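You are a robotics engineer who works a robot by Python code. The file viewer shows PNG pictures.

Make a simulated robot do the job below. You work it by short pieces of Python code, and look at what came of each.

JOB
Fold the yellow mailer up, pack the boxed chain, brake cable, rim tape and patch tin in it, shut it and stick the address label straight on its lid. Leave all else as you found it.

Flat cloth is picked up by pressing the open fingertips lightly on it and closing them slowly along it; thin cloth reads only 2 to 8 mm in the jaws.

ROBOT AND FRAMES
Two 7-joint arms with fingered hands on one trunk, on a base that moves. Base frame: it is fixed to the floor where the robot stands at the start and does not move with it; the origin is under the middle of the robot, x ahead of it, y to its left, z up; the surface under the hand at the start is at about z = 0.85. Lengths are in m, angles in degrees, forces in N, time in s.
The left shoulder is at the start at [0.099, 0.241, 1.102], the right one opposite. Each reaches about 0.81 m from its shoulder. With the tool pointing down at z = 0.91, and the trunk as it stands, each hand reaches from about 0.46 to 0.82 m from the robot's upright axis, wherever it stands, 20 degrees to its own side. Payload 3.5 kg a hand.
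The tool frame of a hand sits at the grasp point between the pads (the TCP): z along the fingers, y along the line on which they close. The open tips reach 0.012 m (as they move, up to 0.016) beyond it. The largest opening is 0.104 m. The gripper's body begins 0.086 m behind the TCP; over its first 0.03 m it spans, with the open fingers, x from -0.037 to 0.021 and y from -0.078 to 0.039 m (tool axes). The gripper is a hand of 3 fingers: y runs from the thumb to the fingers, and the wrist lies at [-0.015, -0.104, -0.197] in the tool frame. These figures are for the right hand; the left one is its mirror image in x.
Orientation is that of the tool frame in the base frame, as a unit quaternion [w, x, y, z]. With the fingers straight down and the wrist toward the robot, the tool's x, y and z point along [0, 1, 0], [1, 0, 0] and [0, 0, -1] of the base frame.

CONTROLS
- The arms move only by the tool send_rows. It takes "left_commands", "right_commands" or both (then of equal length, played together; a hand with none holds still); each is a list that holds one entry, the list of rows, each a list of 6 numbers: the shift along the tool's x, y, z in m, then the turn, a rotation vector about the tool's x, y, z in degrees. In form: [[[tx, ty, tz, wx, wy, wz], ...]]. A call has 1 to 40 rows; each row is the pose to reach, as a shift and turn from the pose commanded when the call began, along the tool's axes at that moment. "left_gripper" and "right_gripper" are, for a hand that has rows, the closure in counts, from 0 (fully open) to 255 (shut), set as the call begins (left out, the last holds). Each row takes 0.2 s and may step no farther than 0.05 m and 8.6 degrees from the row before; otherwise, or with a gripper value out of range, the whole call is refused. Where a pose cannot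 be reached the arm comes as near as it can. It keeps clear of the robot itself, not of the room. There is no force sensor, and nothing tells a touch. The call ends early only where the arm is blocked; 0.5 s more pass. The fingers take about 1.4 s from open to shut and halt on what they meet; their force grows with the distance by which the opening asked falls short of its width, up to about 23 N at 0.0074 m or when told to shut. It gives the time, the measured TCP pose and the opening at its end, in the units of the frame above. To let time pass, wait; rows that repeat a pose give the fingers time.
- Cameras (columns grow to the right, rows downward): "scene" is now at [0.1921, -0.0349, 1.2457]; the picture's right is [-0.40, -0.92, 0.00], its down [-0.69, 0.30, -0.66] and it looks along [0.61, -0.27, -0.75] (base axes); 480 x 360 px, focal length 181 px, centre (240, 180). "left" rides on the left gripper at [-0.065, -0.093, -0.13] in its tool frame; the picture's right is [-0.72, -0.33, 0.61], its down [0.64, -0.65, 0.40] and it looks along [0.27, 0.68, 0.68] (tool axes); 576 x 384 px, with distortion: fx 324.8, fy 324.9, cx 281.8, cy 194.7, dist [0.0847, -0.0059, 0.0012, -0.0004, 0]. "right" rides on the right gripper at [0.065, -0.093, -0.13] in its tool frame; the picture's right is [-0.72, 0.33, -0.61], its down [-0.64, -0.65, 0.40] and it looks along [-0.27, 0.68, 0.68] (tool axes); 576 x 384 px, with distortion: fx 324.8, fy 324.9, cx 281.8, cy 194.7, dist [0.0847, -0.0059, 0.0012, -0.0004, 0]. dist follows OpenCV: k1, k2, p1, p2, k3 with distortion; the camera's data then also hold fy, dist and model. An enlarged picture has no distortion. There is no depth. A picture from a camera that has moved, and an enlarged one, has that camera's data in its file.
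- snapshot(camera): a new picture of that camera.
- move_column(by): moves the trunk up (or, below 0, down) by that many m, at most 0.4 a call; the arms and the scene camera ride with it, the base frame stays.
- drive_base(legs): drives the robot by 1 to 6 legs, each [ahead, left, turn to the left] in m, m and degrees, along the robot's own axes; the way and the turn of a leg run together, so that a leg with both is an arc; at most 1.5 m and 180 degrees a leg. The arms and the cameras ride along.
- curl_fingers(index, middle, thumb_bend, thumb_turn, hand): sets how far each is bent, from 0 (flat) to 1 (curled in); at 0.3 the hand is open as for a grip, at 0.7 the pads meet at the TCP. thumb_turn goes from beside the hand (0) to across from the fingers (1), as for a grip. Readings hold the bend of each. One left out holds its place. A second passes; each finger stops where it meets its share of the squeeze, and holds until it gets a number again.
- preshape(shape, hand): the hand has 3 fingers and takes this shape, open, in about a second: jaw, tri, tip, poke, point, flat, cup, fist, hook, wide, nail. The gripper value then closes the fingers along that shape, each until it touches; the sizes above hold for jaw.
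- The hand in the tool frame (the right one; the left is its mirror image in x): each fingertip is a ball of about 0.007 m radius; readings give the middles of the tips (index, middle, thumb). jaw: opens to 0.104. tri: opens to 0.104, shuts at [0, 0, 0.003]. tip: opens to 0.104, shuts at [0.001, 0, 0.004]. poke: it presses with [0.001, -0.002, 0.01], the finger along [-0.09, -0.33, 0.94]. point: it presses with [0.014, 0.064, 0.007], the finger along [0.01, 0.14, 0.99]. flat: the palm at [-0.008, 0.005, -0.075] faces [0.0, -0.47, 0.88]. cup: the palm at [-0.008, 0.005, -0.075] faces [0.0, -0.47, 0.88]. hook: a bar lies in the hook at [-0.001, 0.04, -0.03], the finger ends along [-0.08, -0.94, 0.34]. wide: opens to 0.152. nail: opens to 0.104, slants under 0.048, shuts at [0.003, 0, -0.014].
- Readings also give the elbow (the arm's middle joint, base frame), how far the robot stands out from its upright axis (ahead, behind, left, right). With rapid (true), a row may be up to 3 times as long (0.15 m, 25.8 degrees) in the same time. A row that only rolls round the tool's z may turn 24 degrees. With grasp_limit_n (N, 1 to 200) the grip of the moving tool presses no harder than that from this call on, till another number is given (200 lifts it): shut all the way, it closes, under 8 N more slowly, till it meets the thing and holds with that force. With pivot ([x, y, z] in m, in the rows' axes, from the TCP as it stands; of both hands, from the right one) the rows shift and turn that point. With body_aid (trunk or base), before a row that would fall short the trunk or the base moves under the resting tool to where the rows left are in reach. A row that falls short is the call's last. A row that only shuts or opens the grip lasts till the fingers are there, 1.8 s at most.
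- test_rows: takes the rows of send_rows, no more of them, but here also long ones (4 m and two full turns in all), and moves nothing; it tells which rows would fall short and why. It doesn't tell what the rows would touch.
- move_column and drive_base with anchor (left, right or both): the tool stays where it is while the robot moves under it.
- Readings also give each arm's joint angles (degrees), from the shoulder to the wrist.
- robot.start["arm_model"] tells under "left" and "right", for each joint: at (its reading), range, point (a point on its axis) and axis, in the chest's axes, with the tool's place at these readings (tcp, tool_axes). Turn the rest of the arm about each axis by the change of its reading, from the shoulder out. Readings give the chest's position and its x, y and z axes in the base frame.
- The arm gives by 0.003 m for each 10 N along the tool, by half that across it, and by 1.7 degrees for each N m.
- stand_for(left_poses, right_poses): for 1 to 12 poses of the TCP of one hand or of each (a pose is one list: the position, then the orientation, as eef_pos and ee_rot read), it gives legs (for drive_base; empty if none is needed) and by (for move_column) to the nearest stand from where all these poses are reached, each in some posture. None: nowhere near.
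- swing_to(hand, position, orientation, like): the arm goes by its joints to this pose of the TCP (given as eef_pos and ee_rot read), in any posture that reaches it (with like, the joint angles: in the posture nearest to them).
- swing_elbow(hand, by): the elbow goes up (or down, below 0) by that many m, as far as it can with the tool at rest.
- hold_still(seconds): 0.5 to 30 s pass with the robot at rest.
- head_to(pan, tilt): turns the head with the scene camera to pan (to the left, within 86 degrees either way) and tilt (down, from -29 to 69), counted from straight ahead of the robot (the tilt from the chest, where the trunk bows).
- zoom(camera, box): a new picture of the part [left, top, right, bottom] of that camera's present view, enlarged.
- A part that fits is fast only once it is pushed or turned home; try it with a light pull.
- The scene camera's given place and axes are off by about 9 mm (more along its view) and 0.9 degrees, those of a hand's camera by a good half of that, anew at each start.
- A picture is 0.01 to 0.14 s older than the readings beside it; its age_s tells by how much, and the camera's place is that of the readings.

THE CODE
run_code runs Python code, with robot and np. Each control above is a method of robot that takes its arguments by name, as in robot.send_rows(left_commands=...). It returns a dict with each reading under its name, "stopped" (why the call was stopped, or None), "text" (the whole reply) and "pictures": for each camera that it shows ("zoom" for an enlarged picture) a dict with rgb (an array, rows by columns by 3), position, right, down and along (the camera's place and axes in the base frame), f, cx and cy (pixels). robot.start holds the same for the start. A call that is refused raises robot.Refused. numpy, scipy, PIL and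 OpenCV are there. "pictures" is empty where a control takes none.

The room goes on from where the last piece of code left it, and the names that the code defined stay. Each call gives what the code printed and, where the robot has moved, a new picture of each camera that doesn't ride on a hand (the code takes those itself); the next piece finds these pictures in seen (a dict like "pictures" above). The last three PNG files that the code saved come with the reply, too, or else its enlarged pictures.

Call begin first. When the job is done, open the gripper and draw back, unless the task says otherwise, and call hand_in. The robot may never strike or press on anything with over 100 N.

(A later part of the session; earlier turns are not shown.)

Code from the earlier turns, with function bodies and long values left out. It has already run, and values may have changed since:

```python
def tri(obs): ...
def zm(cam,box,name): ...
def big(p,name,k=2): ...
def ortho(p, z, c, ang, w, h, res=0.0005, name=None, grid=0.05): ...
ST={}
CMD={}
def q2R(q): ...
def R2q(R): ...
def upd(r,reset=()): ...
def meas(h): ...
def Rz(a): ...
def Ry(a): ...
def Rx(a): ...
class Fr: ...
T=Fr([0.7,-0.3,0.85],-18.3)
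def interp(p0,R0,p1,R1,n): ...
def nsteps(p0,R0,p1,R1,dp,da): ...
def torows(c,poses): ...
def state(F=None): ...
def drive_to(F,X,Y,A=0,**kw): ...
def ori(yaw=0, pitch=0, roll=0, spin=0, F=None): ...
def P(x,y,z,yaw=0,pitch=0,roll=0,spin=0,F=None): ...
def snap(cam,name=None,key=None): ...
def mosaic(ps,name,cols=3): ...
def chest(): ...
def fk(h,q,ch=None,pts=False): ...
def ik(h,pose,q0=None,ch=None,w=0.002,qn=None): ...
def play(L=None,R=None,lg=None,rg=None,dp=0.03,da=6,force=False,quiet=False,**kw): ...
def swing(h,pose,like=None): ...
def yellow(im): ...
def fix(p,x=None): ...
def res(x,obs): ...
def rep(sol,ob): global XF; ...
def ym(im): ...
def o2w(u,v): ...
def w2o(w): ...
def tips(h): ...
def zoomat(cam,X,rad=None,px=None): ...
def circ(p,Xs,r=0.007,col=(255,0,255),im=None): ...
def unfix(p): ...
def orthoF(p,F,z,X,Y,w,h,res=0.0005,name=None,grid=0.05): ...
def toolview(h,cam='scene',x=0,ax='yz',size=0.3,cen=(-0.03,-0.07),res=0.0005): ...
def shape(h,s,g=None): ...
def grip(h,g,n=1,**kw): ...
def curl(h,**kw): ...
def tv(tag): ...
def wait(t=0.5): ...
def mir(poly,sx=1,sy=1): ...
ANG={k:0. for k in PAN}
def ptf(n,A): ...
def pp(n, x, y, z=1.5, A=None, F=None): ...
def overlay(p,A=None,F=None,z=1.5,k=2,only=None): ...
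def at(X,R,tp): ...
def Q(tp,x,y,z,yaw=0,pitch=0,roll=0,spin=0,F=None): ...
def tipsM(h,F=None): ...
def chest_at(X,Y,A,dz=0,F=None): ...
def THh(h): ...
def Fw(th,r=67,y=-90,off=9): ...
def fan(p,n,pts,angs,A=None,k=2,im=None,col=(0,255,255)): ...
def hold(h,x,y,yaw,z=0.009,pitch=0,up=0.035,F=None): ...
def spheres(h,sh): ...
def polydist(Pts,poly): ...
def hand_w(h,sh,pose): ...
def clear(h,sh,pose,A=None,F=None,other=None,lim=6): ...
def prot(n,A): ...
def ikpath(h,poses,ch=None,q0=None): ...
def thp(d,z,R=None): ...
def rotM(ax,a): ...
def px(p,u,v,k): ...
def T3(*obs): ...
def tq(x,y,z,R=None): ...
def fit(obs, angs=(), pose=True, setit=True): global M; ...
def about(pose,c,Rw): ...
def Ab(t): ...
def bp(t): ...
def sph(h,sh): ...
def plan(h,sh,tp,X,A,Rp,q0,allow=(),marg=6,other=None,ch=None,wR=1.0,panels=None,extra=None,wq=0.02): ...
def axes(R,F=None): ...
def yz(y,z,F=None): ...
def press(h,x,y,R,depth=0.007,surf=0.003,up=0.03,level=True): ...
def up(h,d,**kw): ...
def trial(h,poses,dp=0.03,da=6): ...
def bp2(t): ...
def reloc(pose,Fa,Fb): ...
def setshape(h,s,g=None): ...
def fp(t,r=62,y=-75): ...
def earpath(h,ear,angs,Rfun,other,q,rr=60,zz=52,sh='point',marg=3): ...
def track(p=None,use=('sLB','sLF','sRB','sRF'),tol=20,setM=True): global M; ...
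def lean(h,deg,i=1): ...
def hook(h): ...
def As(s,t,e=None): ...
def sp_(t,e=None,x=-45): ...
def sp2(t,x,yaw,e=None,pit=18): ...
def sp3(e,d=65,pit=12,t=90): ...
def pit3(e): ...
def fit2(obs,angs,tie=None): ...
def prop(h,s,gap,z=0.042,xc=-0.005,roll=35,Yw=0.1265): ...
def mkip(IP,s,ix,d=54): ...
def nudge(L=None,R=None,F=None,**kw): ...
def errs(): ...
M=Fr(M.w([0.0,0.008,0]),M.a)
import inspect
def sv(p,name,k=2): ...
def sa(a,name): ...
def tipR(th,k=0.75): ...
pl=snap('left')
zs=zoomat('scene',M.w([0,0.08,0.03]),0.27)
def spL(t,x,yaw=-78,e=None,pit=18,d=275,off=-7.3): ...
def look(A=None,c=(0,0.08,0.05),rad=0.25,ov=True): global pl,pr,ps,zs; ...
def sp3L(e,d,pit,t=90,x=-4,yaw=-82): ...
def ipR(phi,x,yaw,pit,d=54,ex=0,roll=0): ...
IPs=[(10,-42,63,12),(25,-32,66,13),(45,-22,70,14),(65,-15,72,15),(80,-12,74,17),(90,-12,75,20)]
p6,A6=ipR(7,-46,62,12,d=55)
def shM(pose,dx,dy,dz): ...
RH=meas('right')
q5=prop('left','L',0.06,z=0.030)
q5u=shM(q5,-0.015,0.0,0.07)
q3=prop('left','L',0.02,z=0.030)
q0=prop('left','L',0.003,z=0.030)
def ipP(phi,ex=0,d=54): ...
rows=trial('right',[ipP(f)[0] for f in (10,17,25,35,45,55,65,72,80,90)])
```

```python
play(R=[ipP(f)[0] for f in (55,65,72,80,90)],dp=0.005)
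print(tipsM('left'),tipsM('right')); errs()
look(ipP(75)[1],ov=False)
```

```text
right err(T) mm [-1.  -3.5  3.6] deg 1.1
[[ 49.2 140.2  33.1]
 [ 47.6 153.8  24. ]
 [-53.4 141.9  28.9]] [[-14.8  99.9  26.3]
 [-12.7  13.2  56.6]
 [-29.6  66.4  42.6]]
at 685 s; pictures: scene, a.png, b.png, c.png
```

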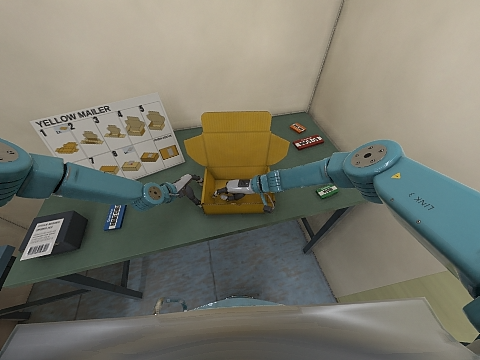

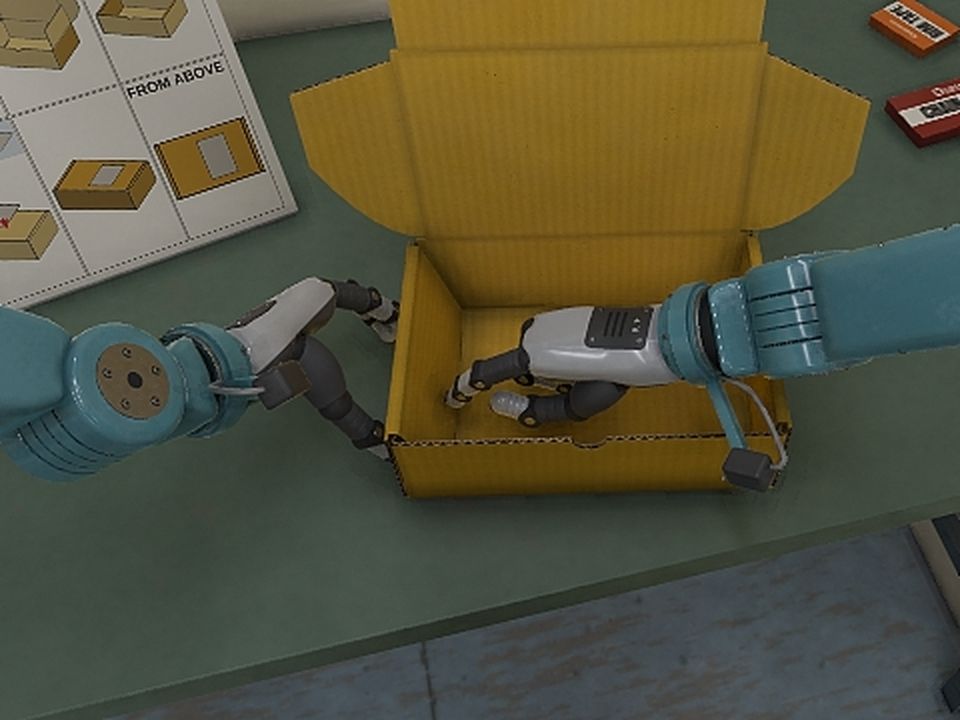

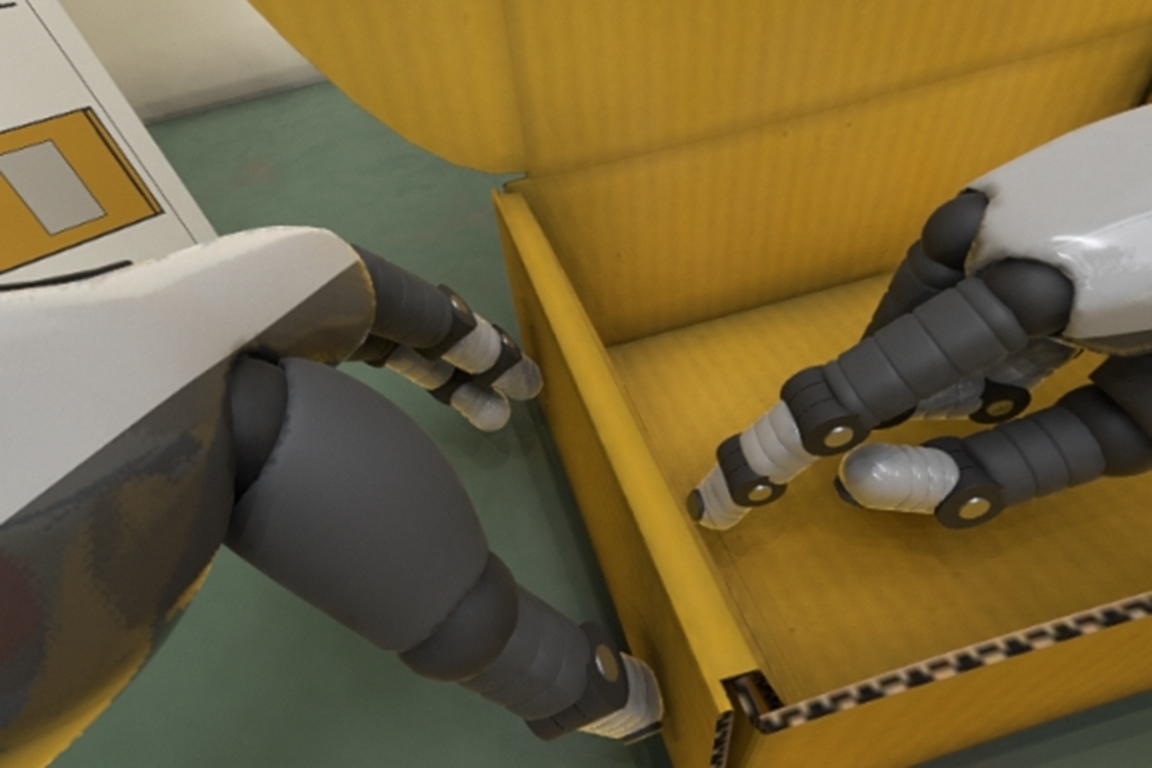

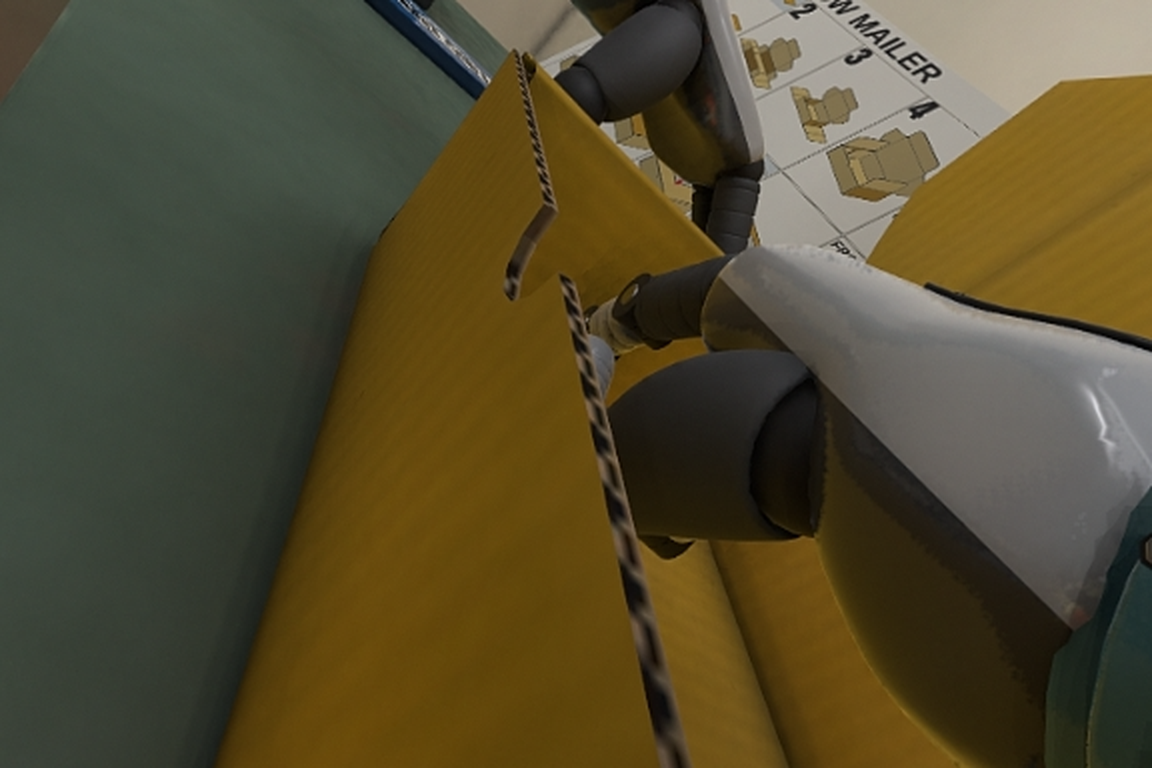

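```python
for i in range(2):
    nudge(L=(0,-5,0),R=(0,5,0))
    a=tipsM('left'); b=tipsM('right'); print(a[0],a[2],b[0],'apart',round((a[0][1]+a[2][1])/2-b[0][1],1)); errs()
look(ipP(85)[1],ov=False)
```

```text
[ 48.7 141.   32.5] [-54.6 142.4  28.3] [-12.9  99.8  27.3] apart 41.9
[ 50.4 140.7  32.8] [-50.3 142.9  25.9] [-13.2 102.6  25.8] apart 39.2
at 686 s; pictures: scene, a.png, b.png, c.png
```

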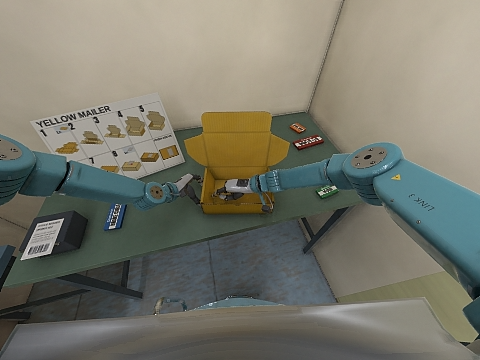

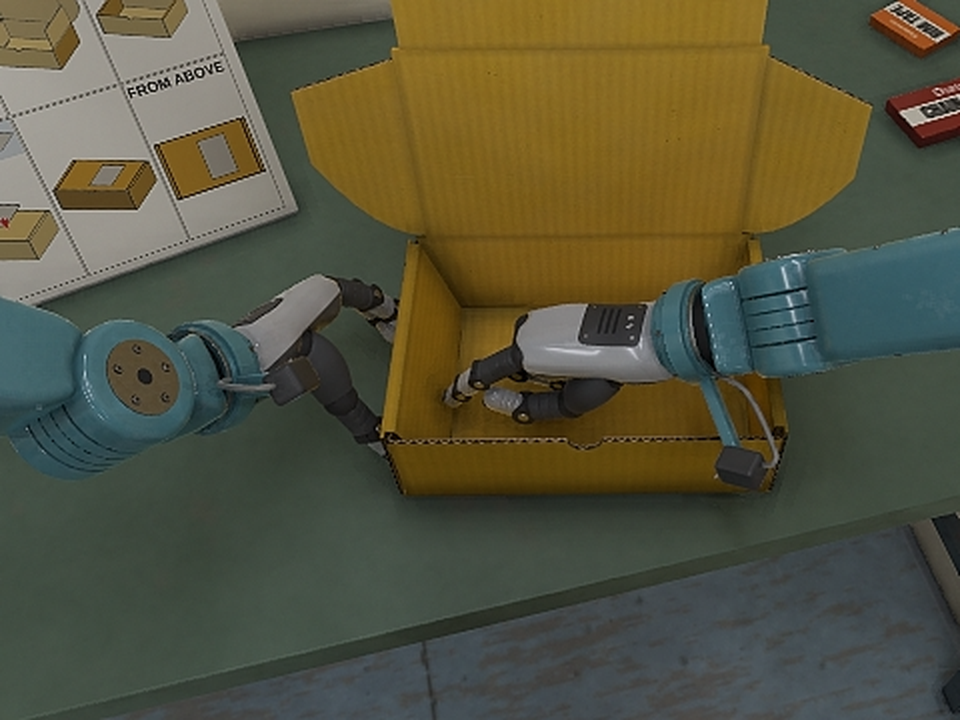

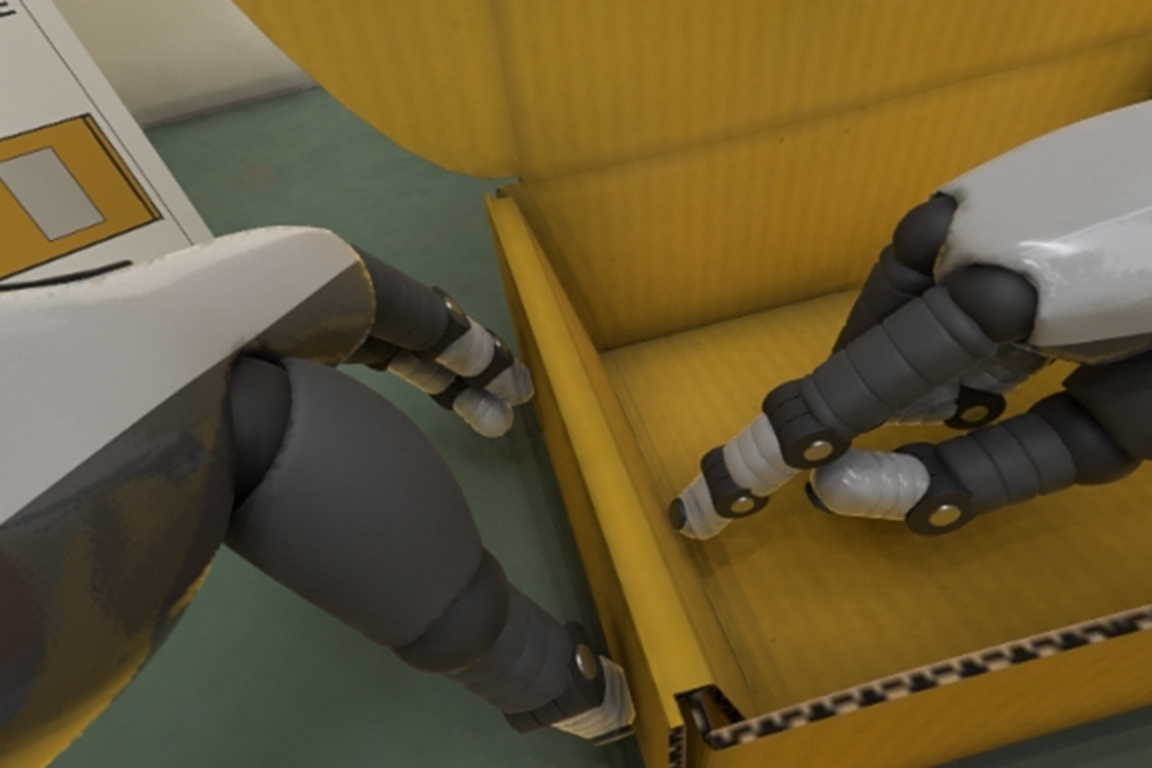

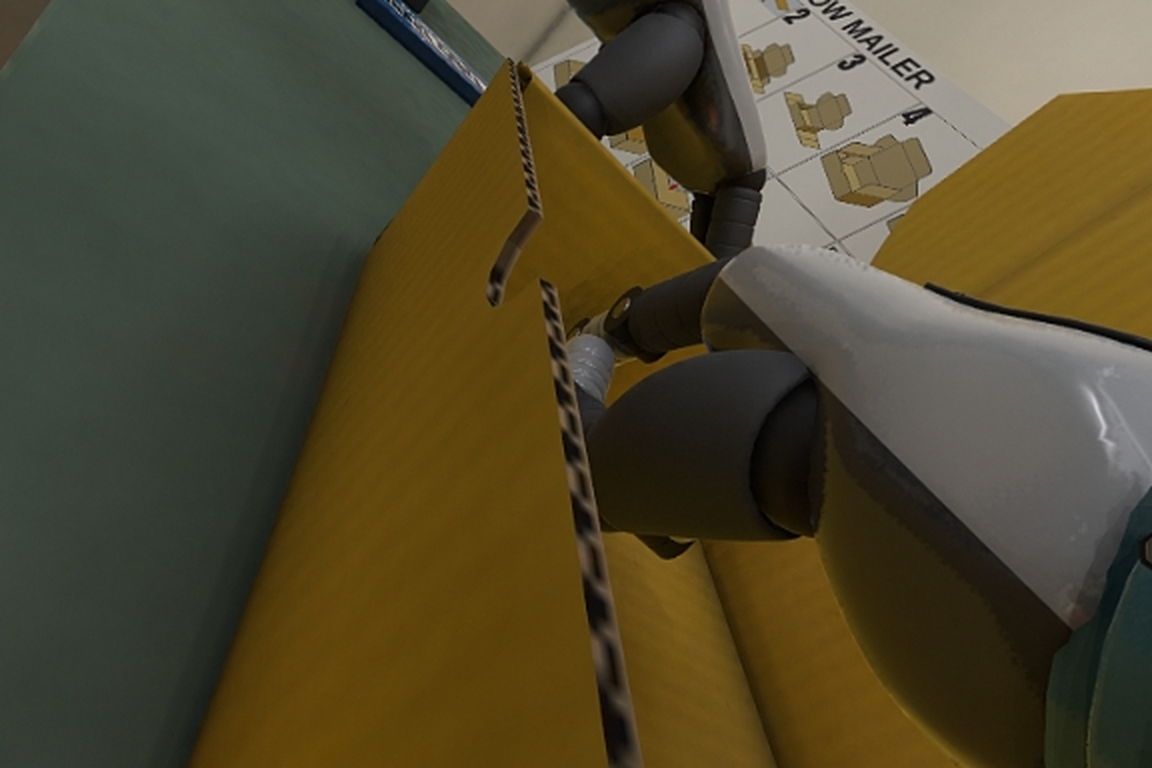

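```python
def dev():
    for h in ('left','right'):
        p,R=meas(h); pc,Rc=CMD[h]
        import cv2
        rv=cv2.Rodrigues(R@Rc.T)[0].ravel()
        print(h,'dev mm',np.round(M.R.T@(p-pc)*1000,1),'rot',np.round(np.degrees(M.R.T@rv),1),'ft',np.round(np.array(ST[h+'_fingertips'])*1000,1).tolist())
dev()
nudge(L=(0,-4,0),R=(0,4,0))
a=tipsM('left'); b=tipsM('right'); print(a[0],a[2],b[0],'apart',round((a[0][1]+a[2][1])/2-b[0][1],1)); dev()
look(ipP(85)[1],ov=False)
```

```text
left dev mm [ 2.9 12.1  3.1] rot [ 0.9 -0.4  0.7] ft [[-2.1, 52.0, 2.9], [11.2, 49.1, 4.3], [8.8, -48.4, 3.0]]
right dev mm [ 2.5 -9.1  5.6] rot [ 1.6 -0.3 -0.3] ft [[13.8, 55.9, 3.1], [-11.1, -7.9, -57.2], [18.9, 30.9, -27.1]]
[ 50.  140.1  34.1] [-49.9 145.   26.1] [-11.5 106.8  26.2] apart 35.8
left dev mm [ 2.9 15.2  5. ] rot [ 0.9 -0.4  0.7] ft [[-1.4, 51.6, 3.2], [11.5, 48.7, 3.9], [12.3, -47.8, 2.7]]
right dev mm [ 2.  -9.4  5.3] rot [ 1.4 -0.3 -0.4] ft [[12.0, 57.1, 2.7], [-11.1, -7.9, -57.2], [18.9, 30.9, -27.1]]
at 687 s; pictures: scene, a.png, b.png, c.png
```

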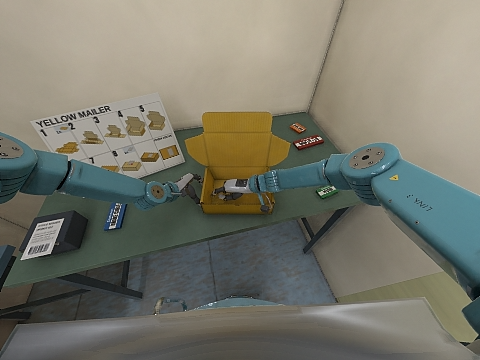

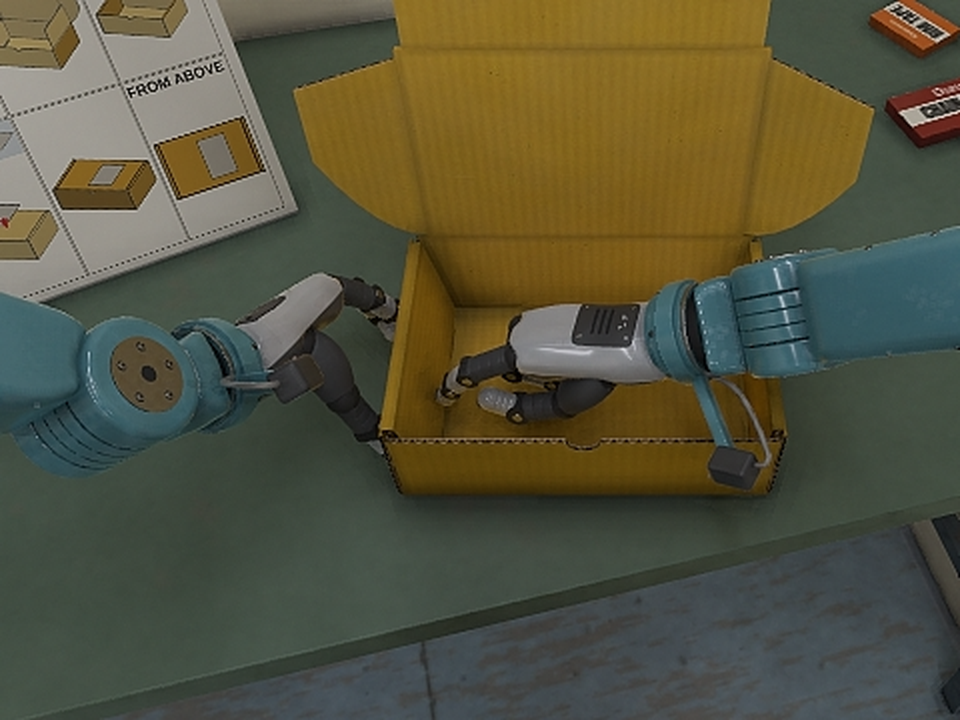

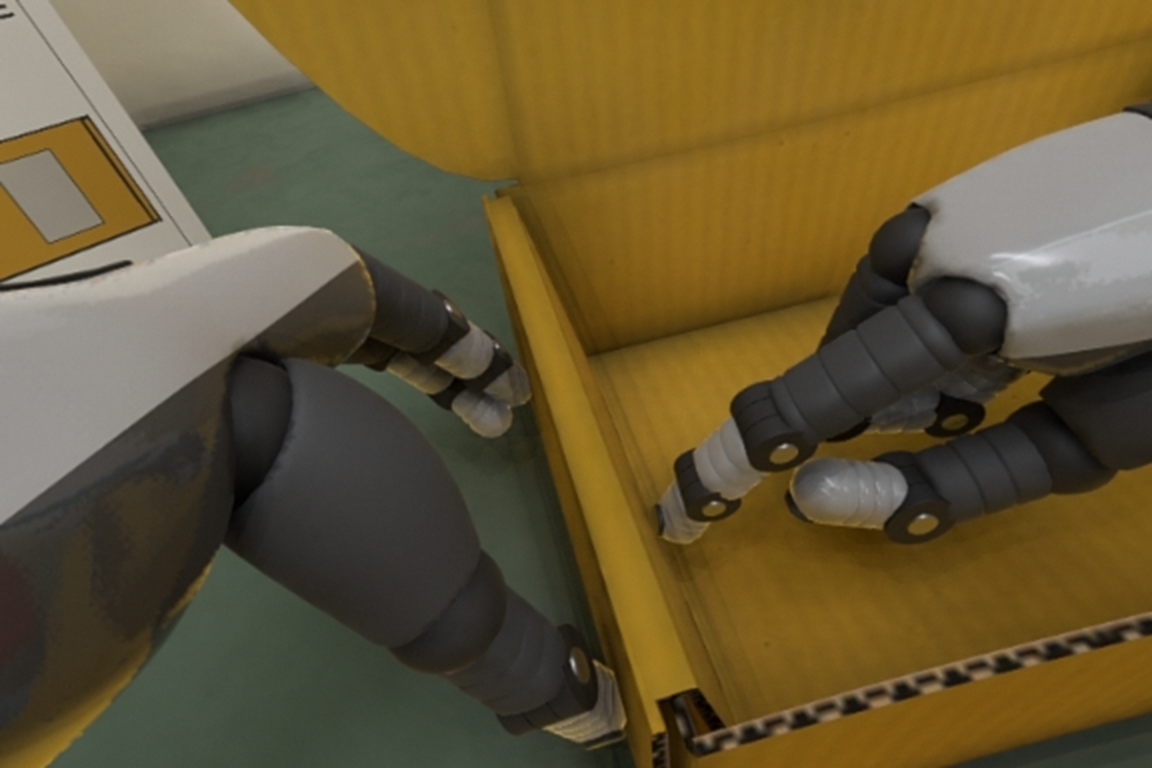

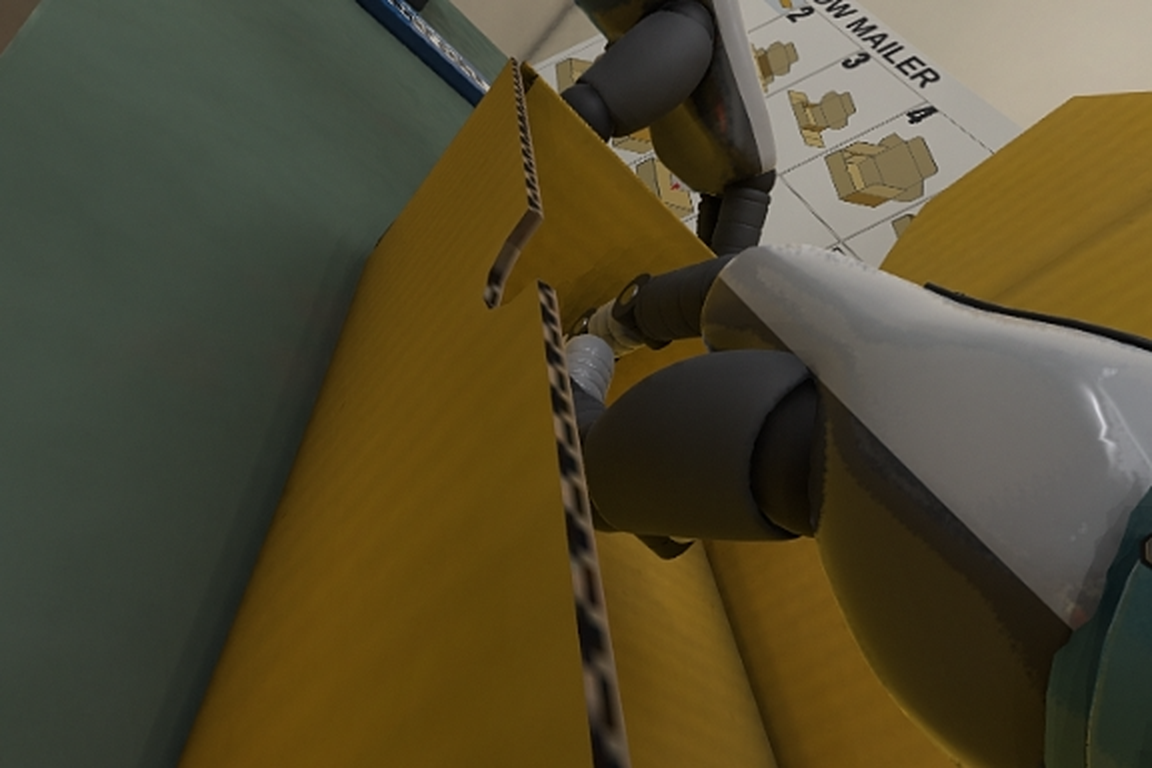

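```python
for i in range(2):
    nudge(L=(0,-3,0),R=(0,4,0))
    a=tipsM('left'); b=tipsM('right'); ap=(a[0][1]+a[2][1])/2-b[0][1]; print(a[0],a[2],b[0],'apart',round(ap,1)); dev()
    if ap<24: break
look(ipP(85)[1],ov=False)
```

```text
[ 49.3 135.   31.4] [-50.9 140.4  25.5] [-11.  115.8  23.9] apart 21.9
left dev mm [ 2.4 13.4  3.2] rot [ 0.9 -0.3  0.4] ft [[-0.9, 51.5, 4.0], [11.5, 48.7, 3.9], [11.6, -48.2, 1.8]]
right dev mm [ 3.2 -9.5 -0.3] rot [ 0.6 -0.1 -0.3] ft [[13.9, 62.7, 0.4], [-11.1, -7.9, -57.2], [18.9, 30.9, -27.1]]
at 688 s; pictures: scene, a.png, b.png, c.png
```

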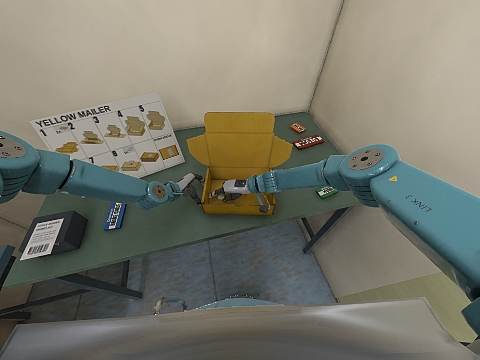

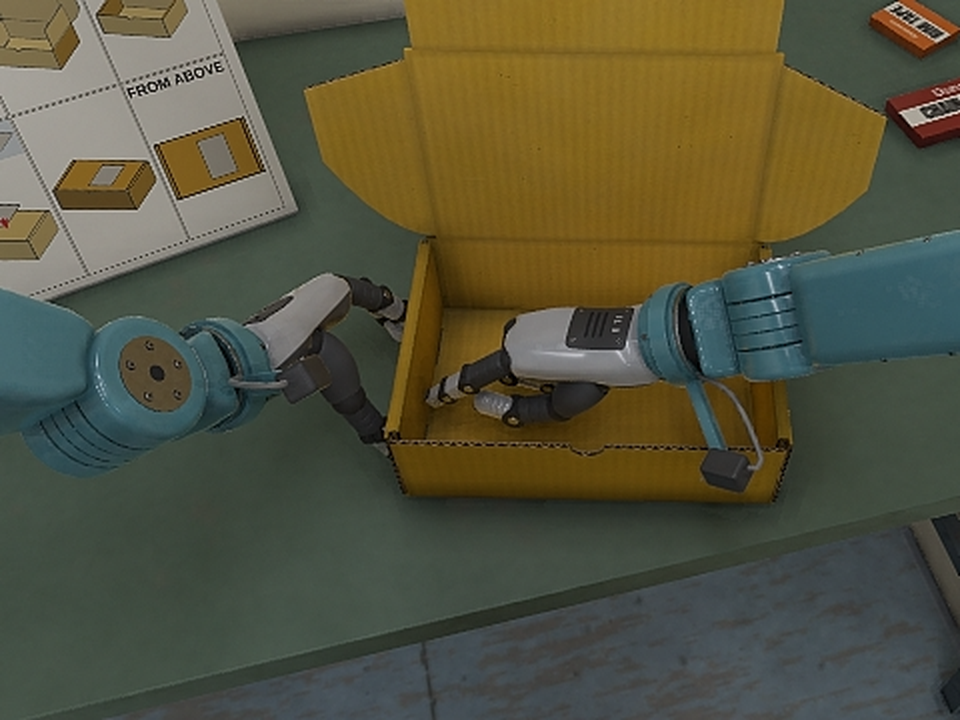

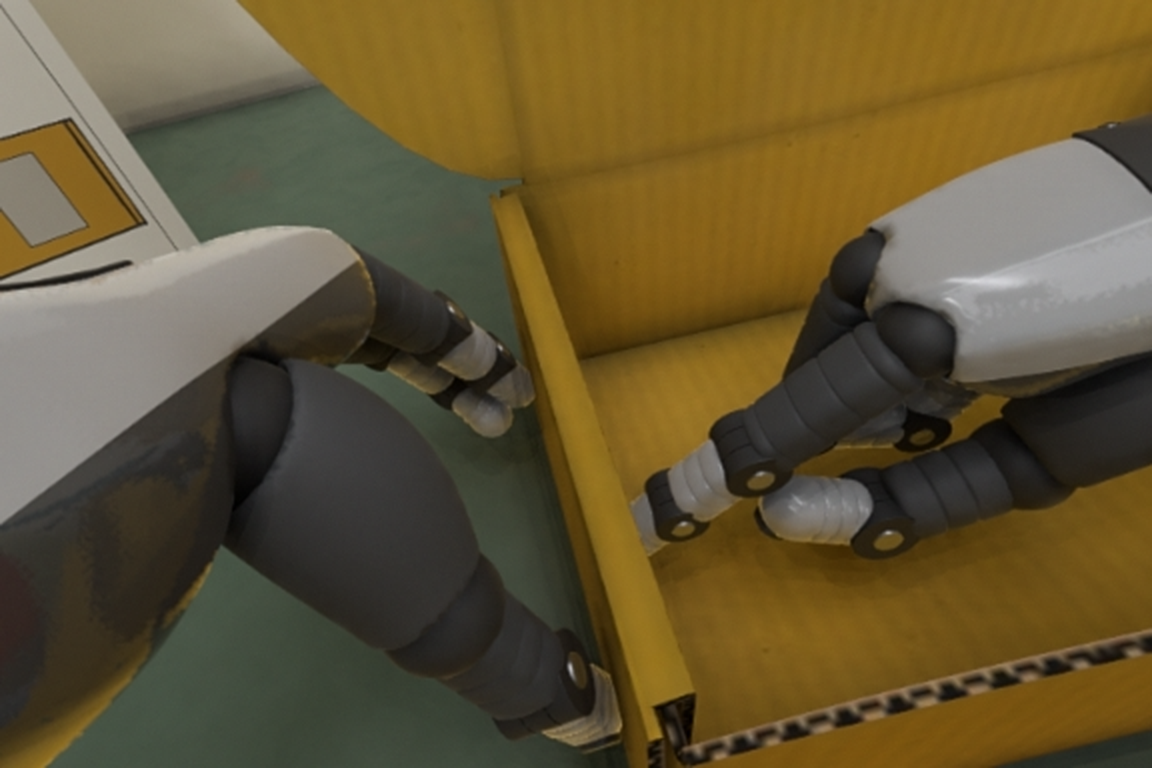

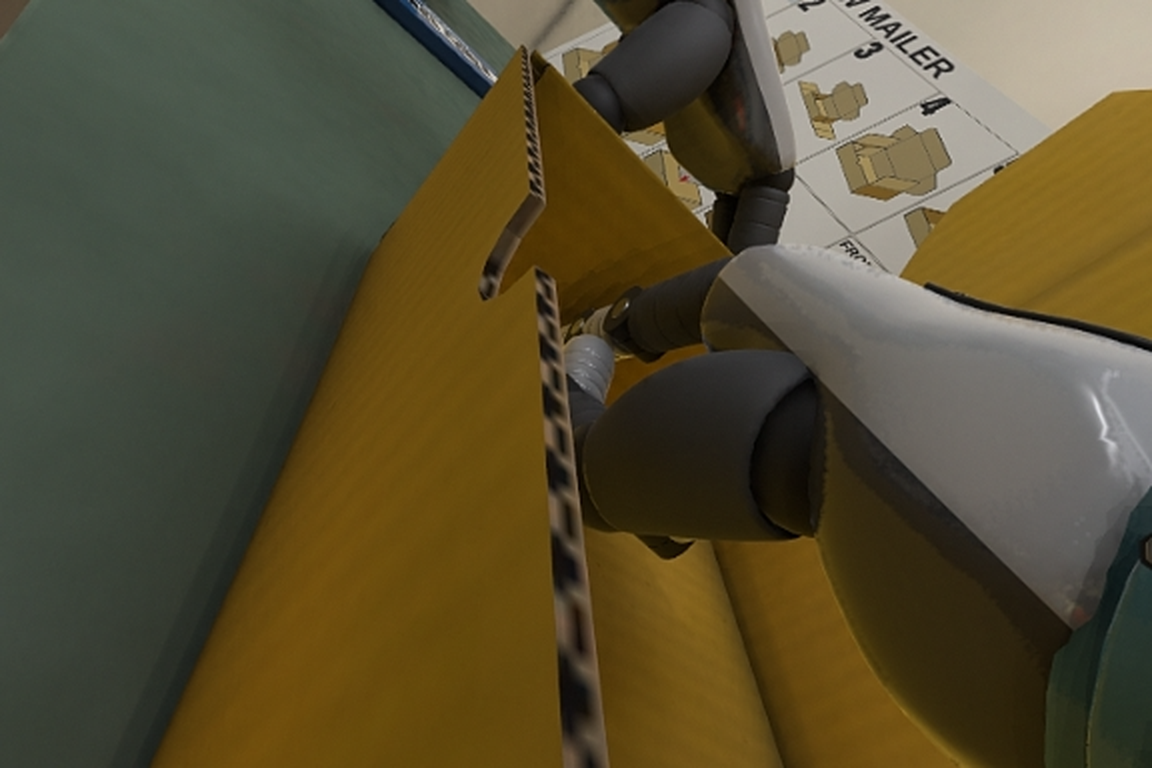

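```python
for i in range(4):
    nudge(L=(0,6,0),R=(0,-5,0))
    a=tipsM('left'); b=tipsM('right'); ap=(a[0][1]+a[2][1])/2-b[0][1]; print(a[0],a[2],b[0],'apart',round(ap,1))
nudge(L=(0,20,0),R=(0,-15,5))
nudge(L=(0,20,20),R=(0,-20,25))
play(R=[shM(CMD['right'],0,-0.03,0.09)],L=[shM(CMD['left'],-0.01,0.02,0.08)])
state()
look(ov=False,c=(0,0,0.05),rad=0.22)
```

```text
[ 46.7 132.   33.4] [-54.1 137.9  25.9] [-13.6 115.6  28.5] apart 19.3
[ 47.6 135.8  32.6] [-53.5 140.9  25.4] [-13.6 114.9  25. ] apart 23.5
[ 46.7 136.3  30.7] [-54.7 138.8  26.8] [-14.4 112.7  27.4] apart 24.9
[ 44.5 141.4  32.3] [-58.  142.7  29. ] [-13.9 105.1  23.8] apart 37.0
t 696.2 base [-0.5892  0.0111] -11.8 chest [-0.5736  0.0091  0.4704]
left [-0.0677  0.0804  0.1311] y [ 0.98 -0.18  0.  ] z [-0.1  -0.56 -0.82] gap 0.0883 jaw q [105.3, 43.7, -146.6, 104.4, 158.5, 17.5, -6.9] elb [-0.24  0.38  0.49]
right [-0.1219 -0.1393  0.125 ] y [0.45 0.82 0.34] z [ 0.16  0.3  -0.94] gap 0.0959 point q [94.5, 28.7, -132.5, 85.8, 28.9, 17.3, 55.2] elb [-0.36 -0.41  0.46]
at 696 s; pictures: scene, a.png, b.png, c.png
```

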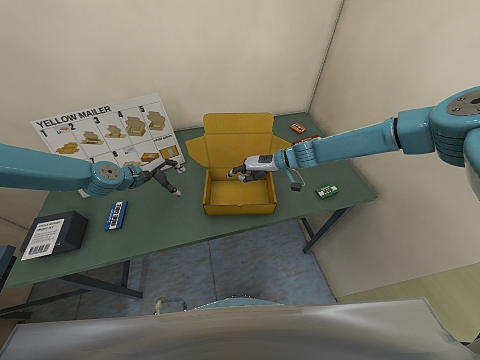

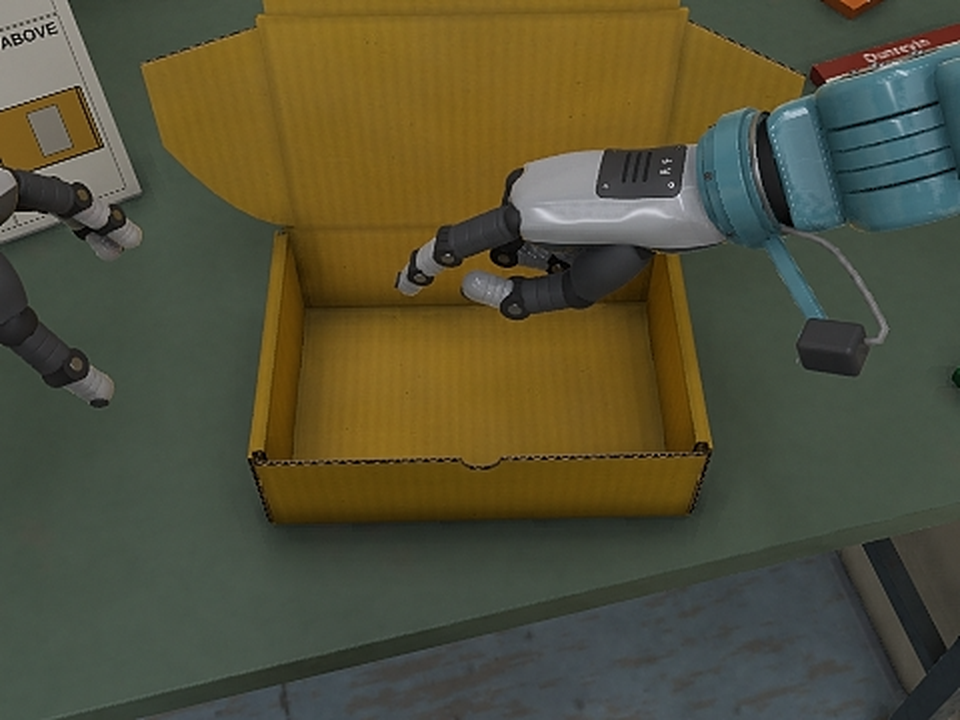

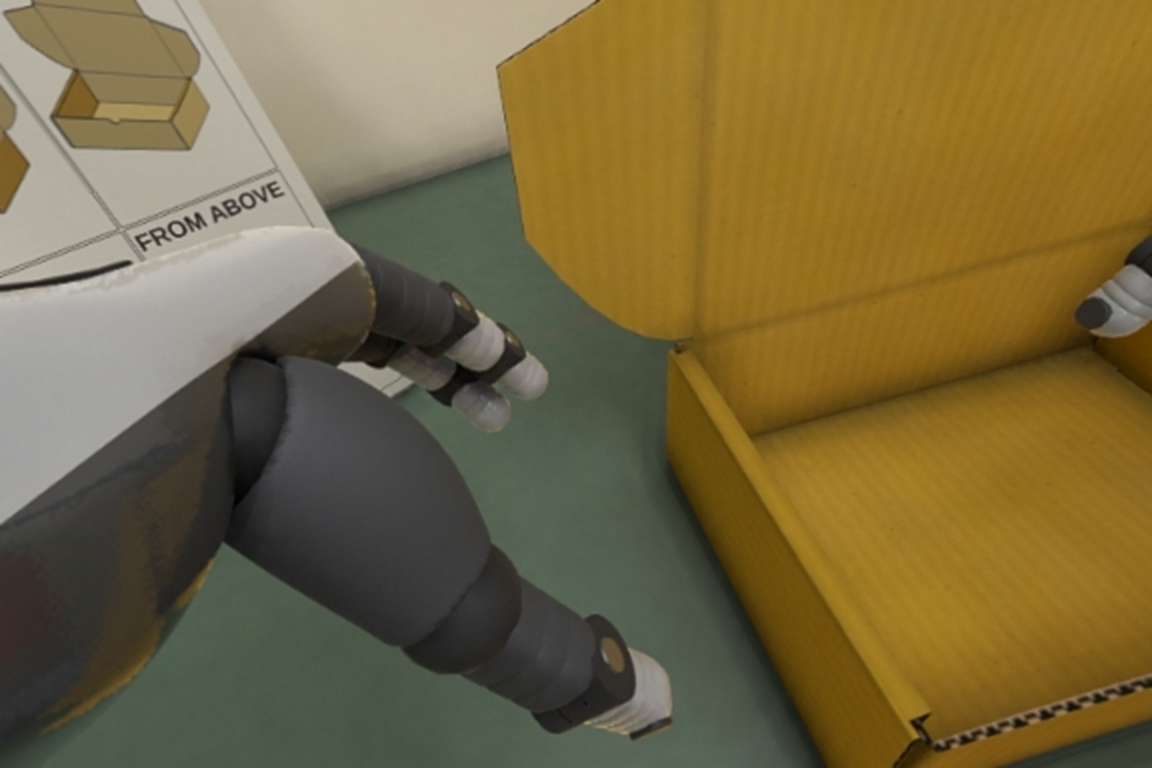

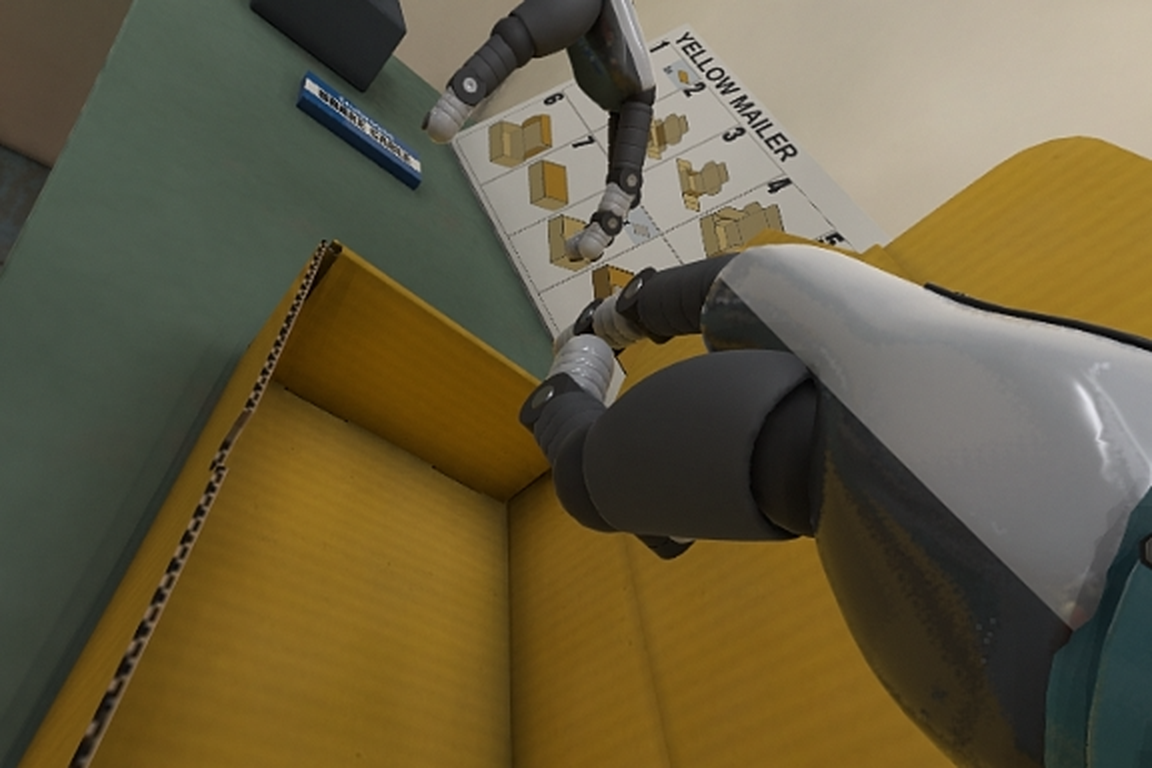

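```python
ANG.update({'oL':90,'sL':90,'iL':90,'eFL':90,'eBL':90,'F':89})
obs=[(zs,248,459,2,'oL',-83,203.5,0),(zs,712,451,2,'oR',-83,-203.5,0),(zs,271,522,2,'oL',-83,125,0),(zs,693,514,2,'oR',-83,-125,0),
(zs,141,64,2,'wL',286,182.5),(pl,498,66,2,'wL',286,182.5),(zs,274,233,2,'oL',83,203.5,0),(pl,669,349,2,'oL',83,203.5,0),(zs,257,15,2,'lid',317,114.5),(zs,687,8,2,'lid',317,-114.5)]
fit(obs,angs=('lid','wL'))
print(T.l(M.o),M.a-T.a)
z1=zoomat('scene',T.w([0.16,-0.54,0.01]),0.14); z2=zoomat('scene',T.w([-0.175,-0.47,0.01]),0.08); z3=zoomat('scene',T.w([-0.055,0.345,0.01]),0.1)
sa(overlay(zs,k=2),'a.png')
mosaic([z1,z2,z3],'b.png',cols=2)
```

```text
dpose [ 0.8  1.9 -0.1] {'lid': -2.4, 'wL': -1.8} res [ 0.4  2.1  1.5  1.   0.2  9.   1.7 10.1  0.9  0.7]
[-0.0998 -0.1211  0.    ] -13.655420452837387
at 696 s; pictures: a.png, b.png
```

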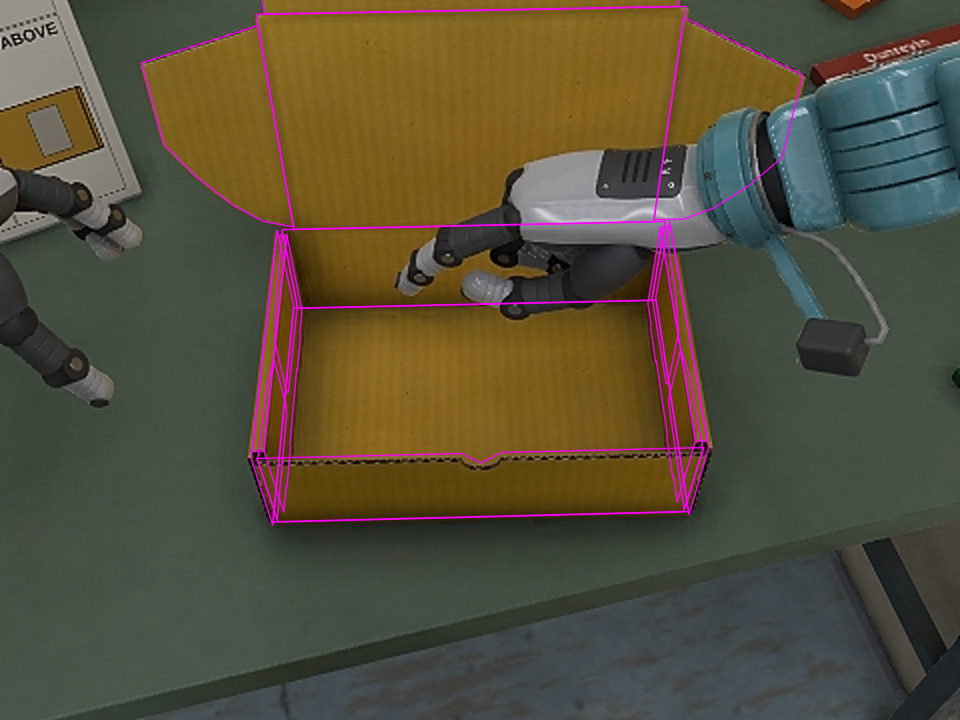

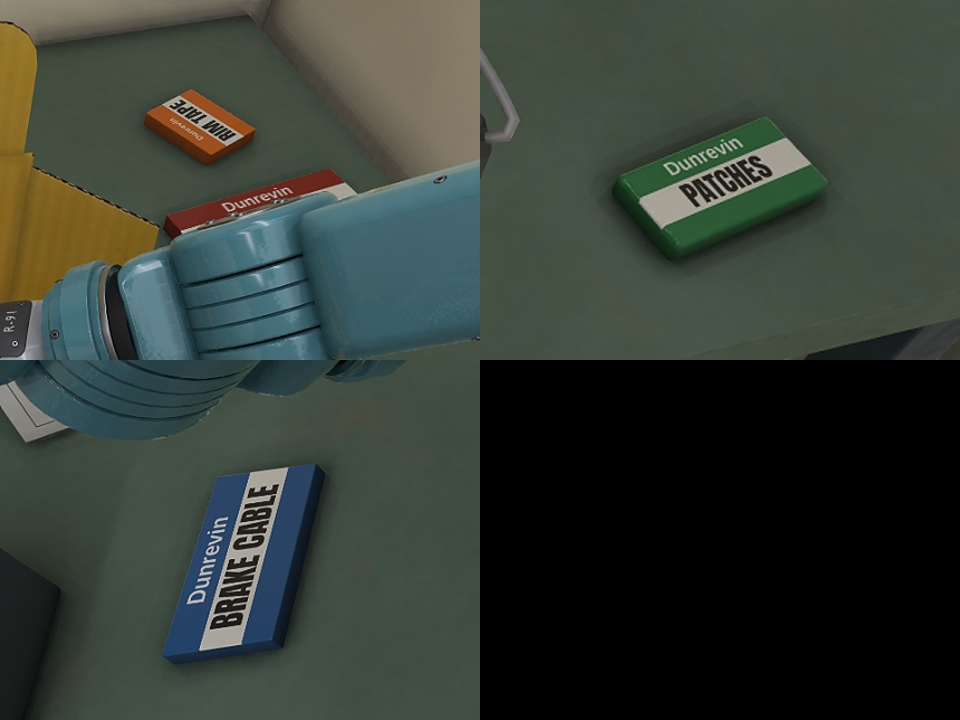

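```python
Rs=[P(-0.19,-0.17,0.17,55,10),P(-0.2,-0.36,0.17,20,5),P(-0.12,-0.50,0.15,7,0),P(0.03,-0.53,0.12,7,0)]
Ls=[P(-0.12,0.16,0.16,-25,5,-10),P(-0.10,0.28,0.15,-60,0),P(-0.06,0.36,0.12,-88,0)]
r1=trial('right',Rs); r2=trial('left',Ls)
for q in r1:
    c=clear('right','point',q,lim=25)
    if c: print('R',np.round(T.l(q[0])*1000),c[:3])
for q in r2:
    c=clear('left',40,q,lim=25)
    if c: print('L',np.round(T.l(q[0])*1000),c[:3])
```

```text
15 right hand would fall short: row 14, 15 (row 14: the arm is stretched; short by 0.026 m and 0.0 degrees; the last pose is in reach with the trunk moved by -0.2 m; with body_aid the robot looks for a place from which the rows are in reach)
13 left hand would fall short: row 1, 2, 3, 4, 5, 6, 7, 8, 9 (row 1: joint 3, 5 at its end (1 is at the shoulder); short by 0.014 m and 4.0 degrees; another posture of the arm reaches the last pose; with body_aid the robot looks for a place from which the rows are in reach)
at 696 s; pictures: scene
```

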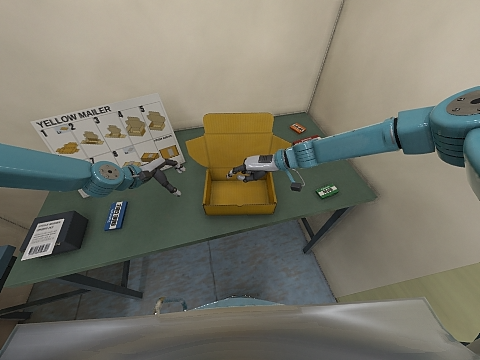

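```python
def pq(p): return list(map(float,p[0]))+list(map(float,R2q(p[1])))
for Ls in ([P(-0.06,0.14,0.135,-50,0,0),P(-0.06,0.25,0.135,-80,0),P(-0.06,0.36,0.12,-88,0)],[P(-0.06,0.10,0.135,-80,0,0),P(-0.06,0.36,0.12,-88,0)]):
    r2=trial('left',Ls)
print([ (j['range']) for j in robot.start['arm_model']['left']['joints']] if 'joints' in robot.start['arm_model']['left'] else robot.start['arm_model']['left'])
r=robot.stand_for(right_poses=[pq(P(0.11,-0.54,0.012,7,0)),pq(P(0.23,-0.54,0.012,-65+180,0))])
print(r['text'])
r=robot.stand_for(right_poses=[pq(P(0.11,-0.54,0.012,7,10)),pq(P(0.23,-0.54,0.012,25,10))])
print(r['text'])
```

```text
14 left hand would fall short: row 3, 4, 5, 6, 7, 8 (row 3: joint 3, 5 at its end (1 is at the shoulder); short by 0.009 m and 8.0 degrees; another posture of the arm reaches the last pose; with body_aid the robot looks for a place from which the rows are in reach)
16 every row is in reach
{'at': [121.24, 11.24, -62.44, 98.35, 73.78, -115.17, 79.01], 'range': [[-66.0, 170.0], [-23.0, 147.0], [-147.0, 147.0], [2.0, 144.0], [-164.0, 164.0], [-115.0, 115.0], [-172.0, 172.0]], 'point': [[0.02, 0.1735, 0.0], [0.02, 0.2405, 0.0], [0.0959, 0.2582, 0.046], [0.2703, 0.2743, 0.1674], [0.2747, 0.1971, 0.22], [0.2344, 0.0288, 0.297], [0.2764, 0.0289, 0.2614]], 'axis': [[0.0, -1.0, 0.0], [-0.5187, 0.0, 0.855], [-0.8386, -0.1949, -0.5087], [0.5369, -0.4538, -0.7112], [0.213, 0.8886, -0.4062], [-0.6338, -0.1908, -0.7496], [-0.7636, -0.0004, 0.6457]], 'slides': [False, False, False, False, False, False, False], 'tcp': [0.3799, 0.0138, 0.1277], 'tool_axes': [[-0.0003, 1.0, 0.0002], [0.9752, 0.0003, 0.2212], [0.2212, 0.0003, -0.9752]]}
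legs: [[0.3, -0.3, 0.0], [0.0, 0.0, 60.0]]
by: -0.1
legs: [[0.225, -0.225, 0.0], [0.0, 0.0, 30.0]]
by: -0.1
at 696 s; pictures: scene
```

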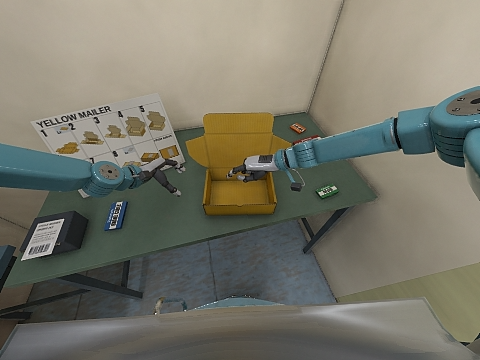

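```python
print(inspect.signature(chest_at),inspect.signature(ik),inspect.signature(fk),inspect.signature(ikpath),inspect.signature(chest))
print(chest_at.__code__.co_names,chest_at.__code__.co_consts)
Ls=[P(-0.06,0.10,0.135,-80,0,0),P(-0.06,0.36,0.12,-88,0)]
r2=trial('left',Ls)
for q in r2:
    c=clear('left',40,q,other=('point',meas('right')),lim=25)
    if c: print('L',np.round(T.l(q[0])*1000),c[:3])
r=robot.hold_still(seconds=0.5); print(r['text'])
```

```text
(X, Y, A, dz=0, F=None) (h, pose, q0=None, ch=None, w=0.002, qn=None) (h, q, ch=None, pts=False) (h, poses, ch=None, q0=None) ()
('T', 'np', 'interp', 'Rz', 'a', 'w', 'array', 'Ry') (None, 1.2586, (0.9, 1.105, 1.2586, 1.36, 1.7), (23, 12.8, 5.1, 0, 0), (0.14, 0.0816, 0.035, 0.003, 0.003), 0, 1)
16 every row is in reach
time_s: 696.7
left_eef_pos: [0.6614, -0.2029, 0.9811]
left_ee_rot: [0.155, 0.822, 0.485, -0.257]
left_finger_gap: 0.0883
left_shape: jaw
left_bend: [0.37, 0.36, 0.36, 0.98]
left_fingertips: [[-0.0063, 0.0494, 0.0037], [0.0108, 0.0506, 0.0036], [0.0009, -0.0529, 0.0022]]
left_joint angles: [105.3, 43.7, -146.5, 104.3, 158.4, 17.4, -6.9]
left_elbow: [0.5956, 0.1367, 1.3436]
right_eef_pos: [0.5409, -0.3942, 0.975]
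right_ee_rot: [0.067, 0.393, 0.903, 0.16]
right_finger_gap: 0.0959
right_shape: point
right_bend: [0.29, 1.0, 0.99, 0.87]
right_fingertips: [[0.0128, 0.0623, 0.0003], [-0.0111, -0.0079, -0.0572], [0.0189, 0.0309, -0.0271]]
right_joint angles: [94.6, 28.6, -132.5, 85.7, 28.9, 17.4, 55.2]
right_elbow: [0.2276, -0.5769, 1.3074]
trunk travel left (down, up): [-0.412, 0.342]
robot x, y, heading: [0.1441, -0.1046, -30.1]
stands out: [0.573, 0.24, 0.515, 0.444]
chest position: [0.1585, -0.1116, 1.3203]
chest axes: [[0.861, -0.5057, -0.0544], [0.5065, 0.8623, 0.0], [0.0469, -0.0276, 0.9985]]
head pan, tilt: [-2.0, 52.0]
at 697 s; pictures: scene
```

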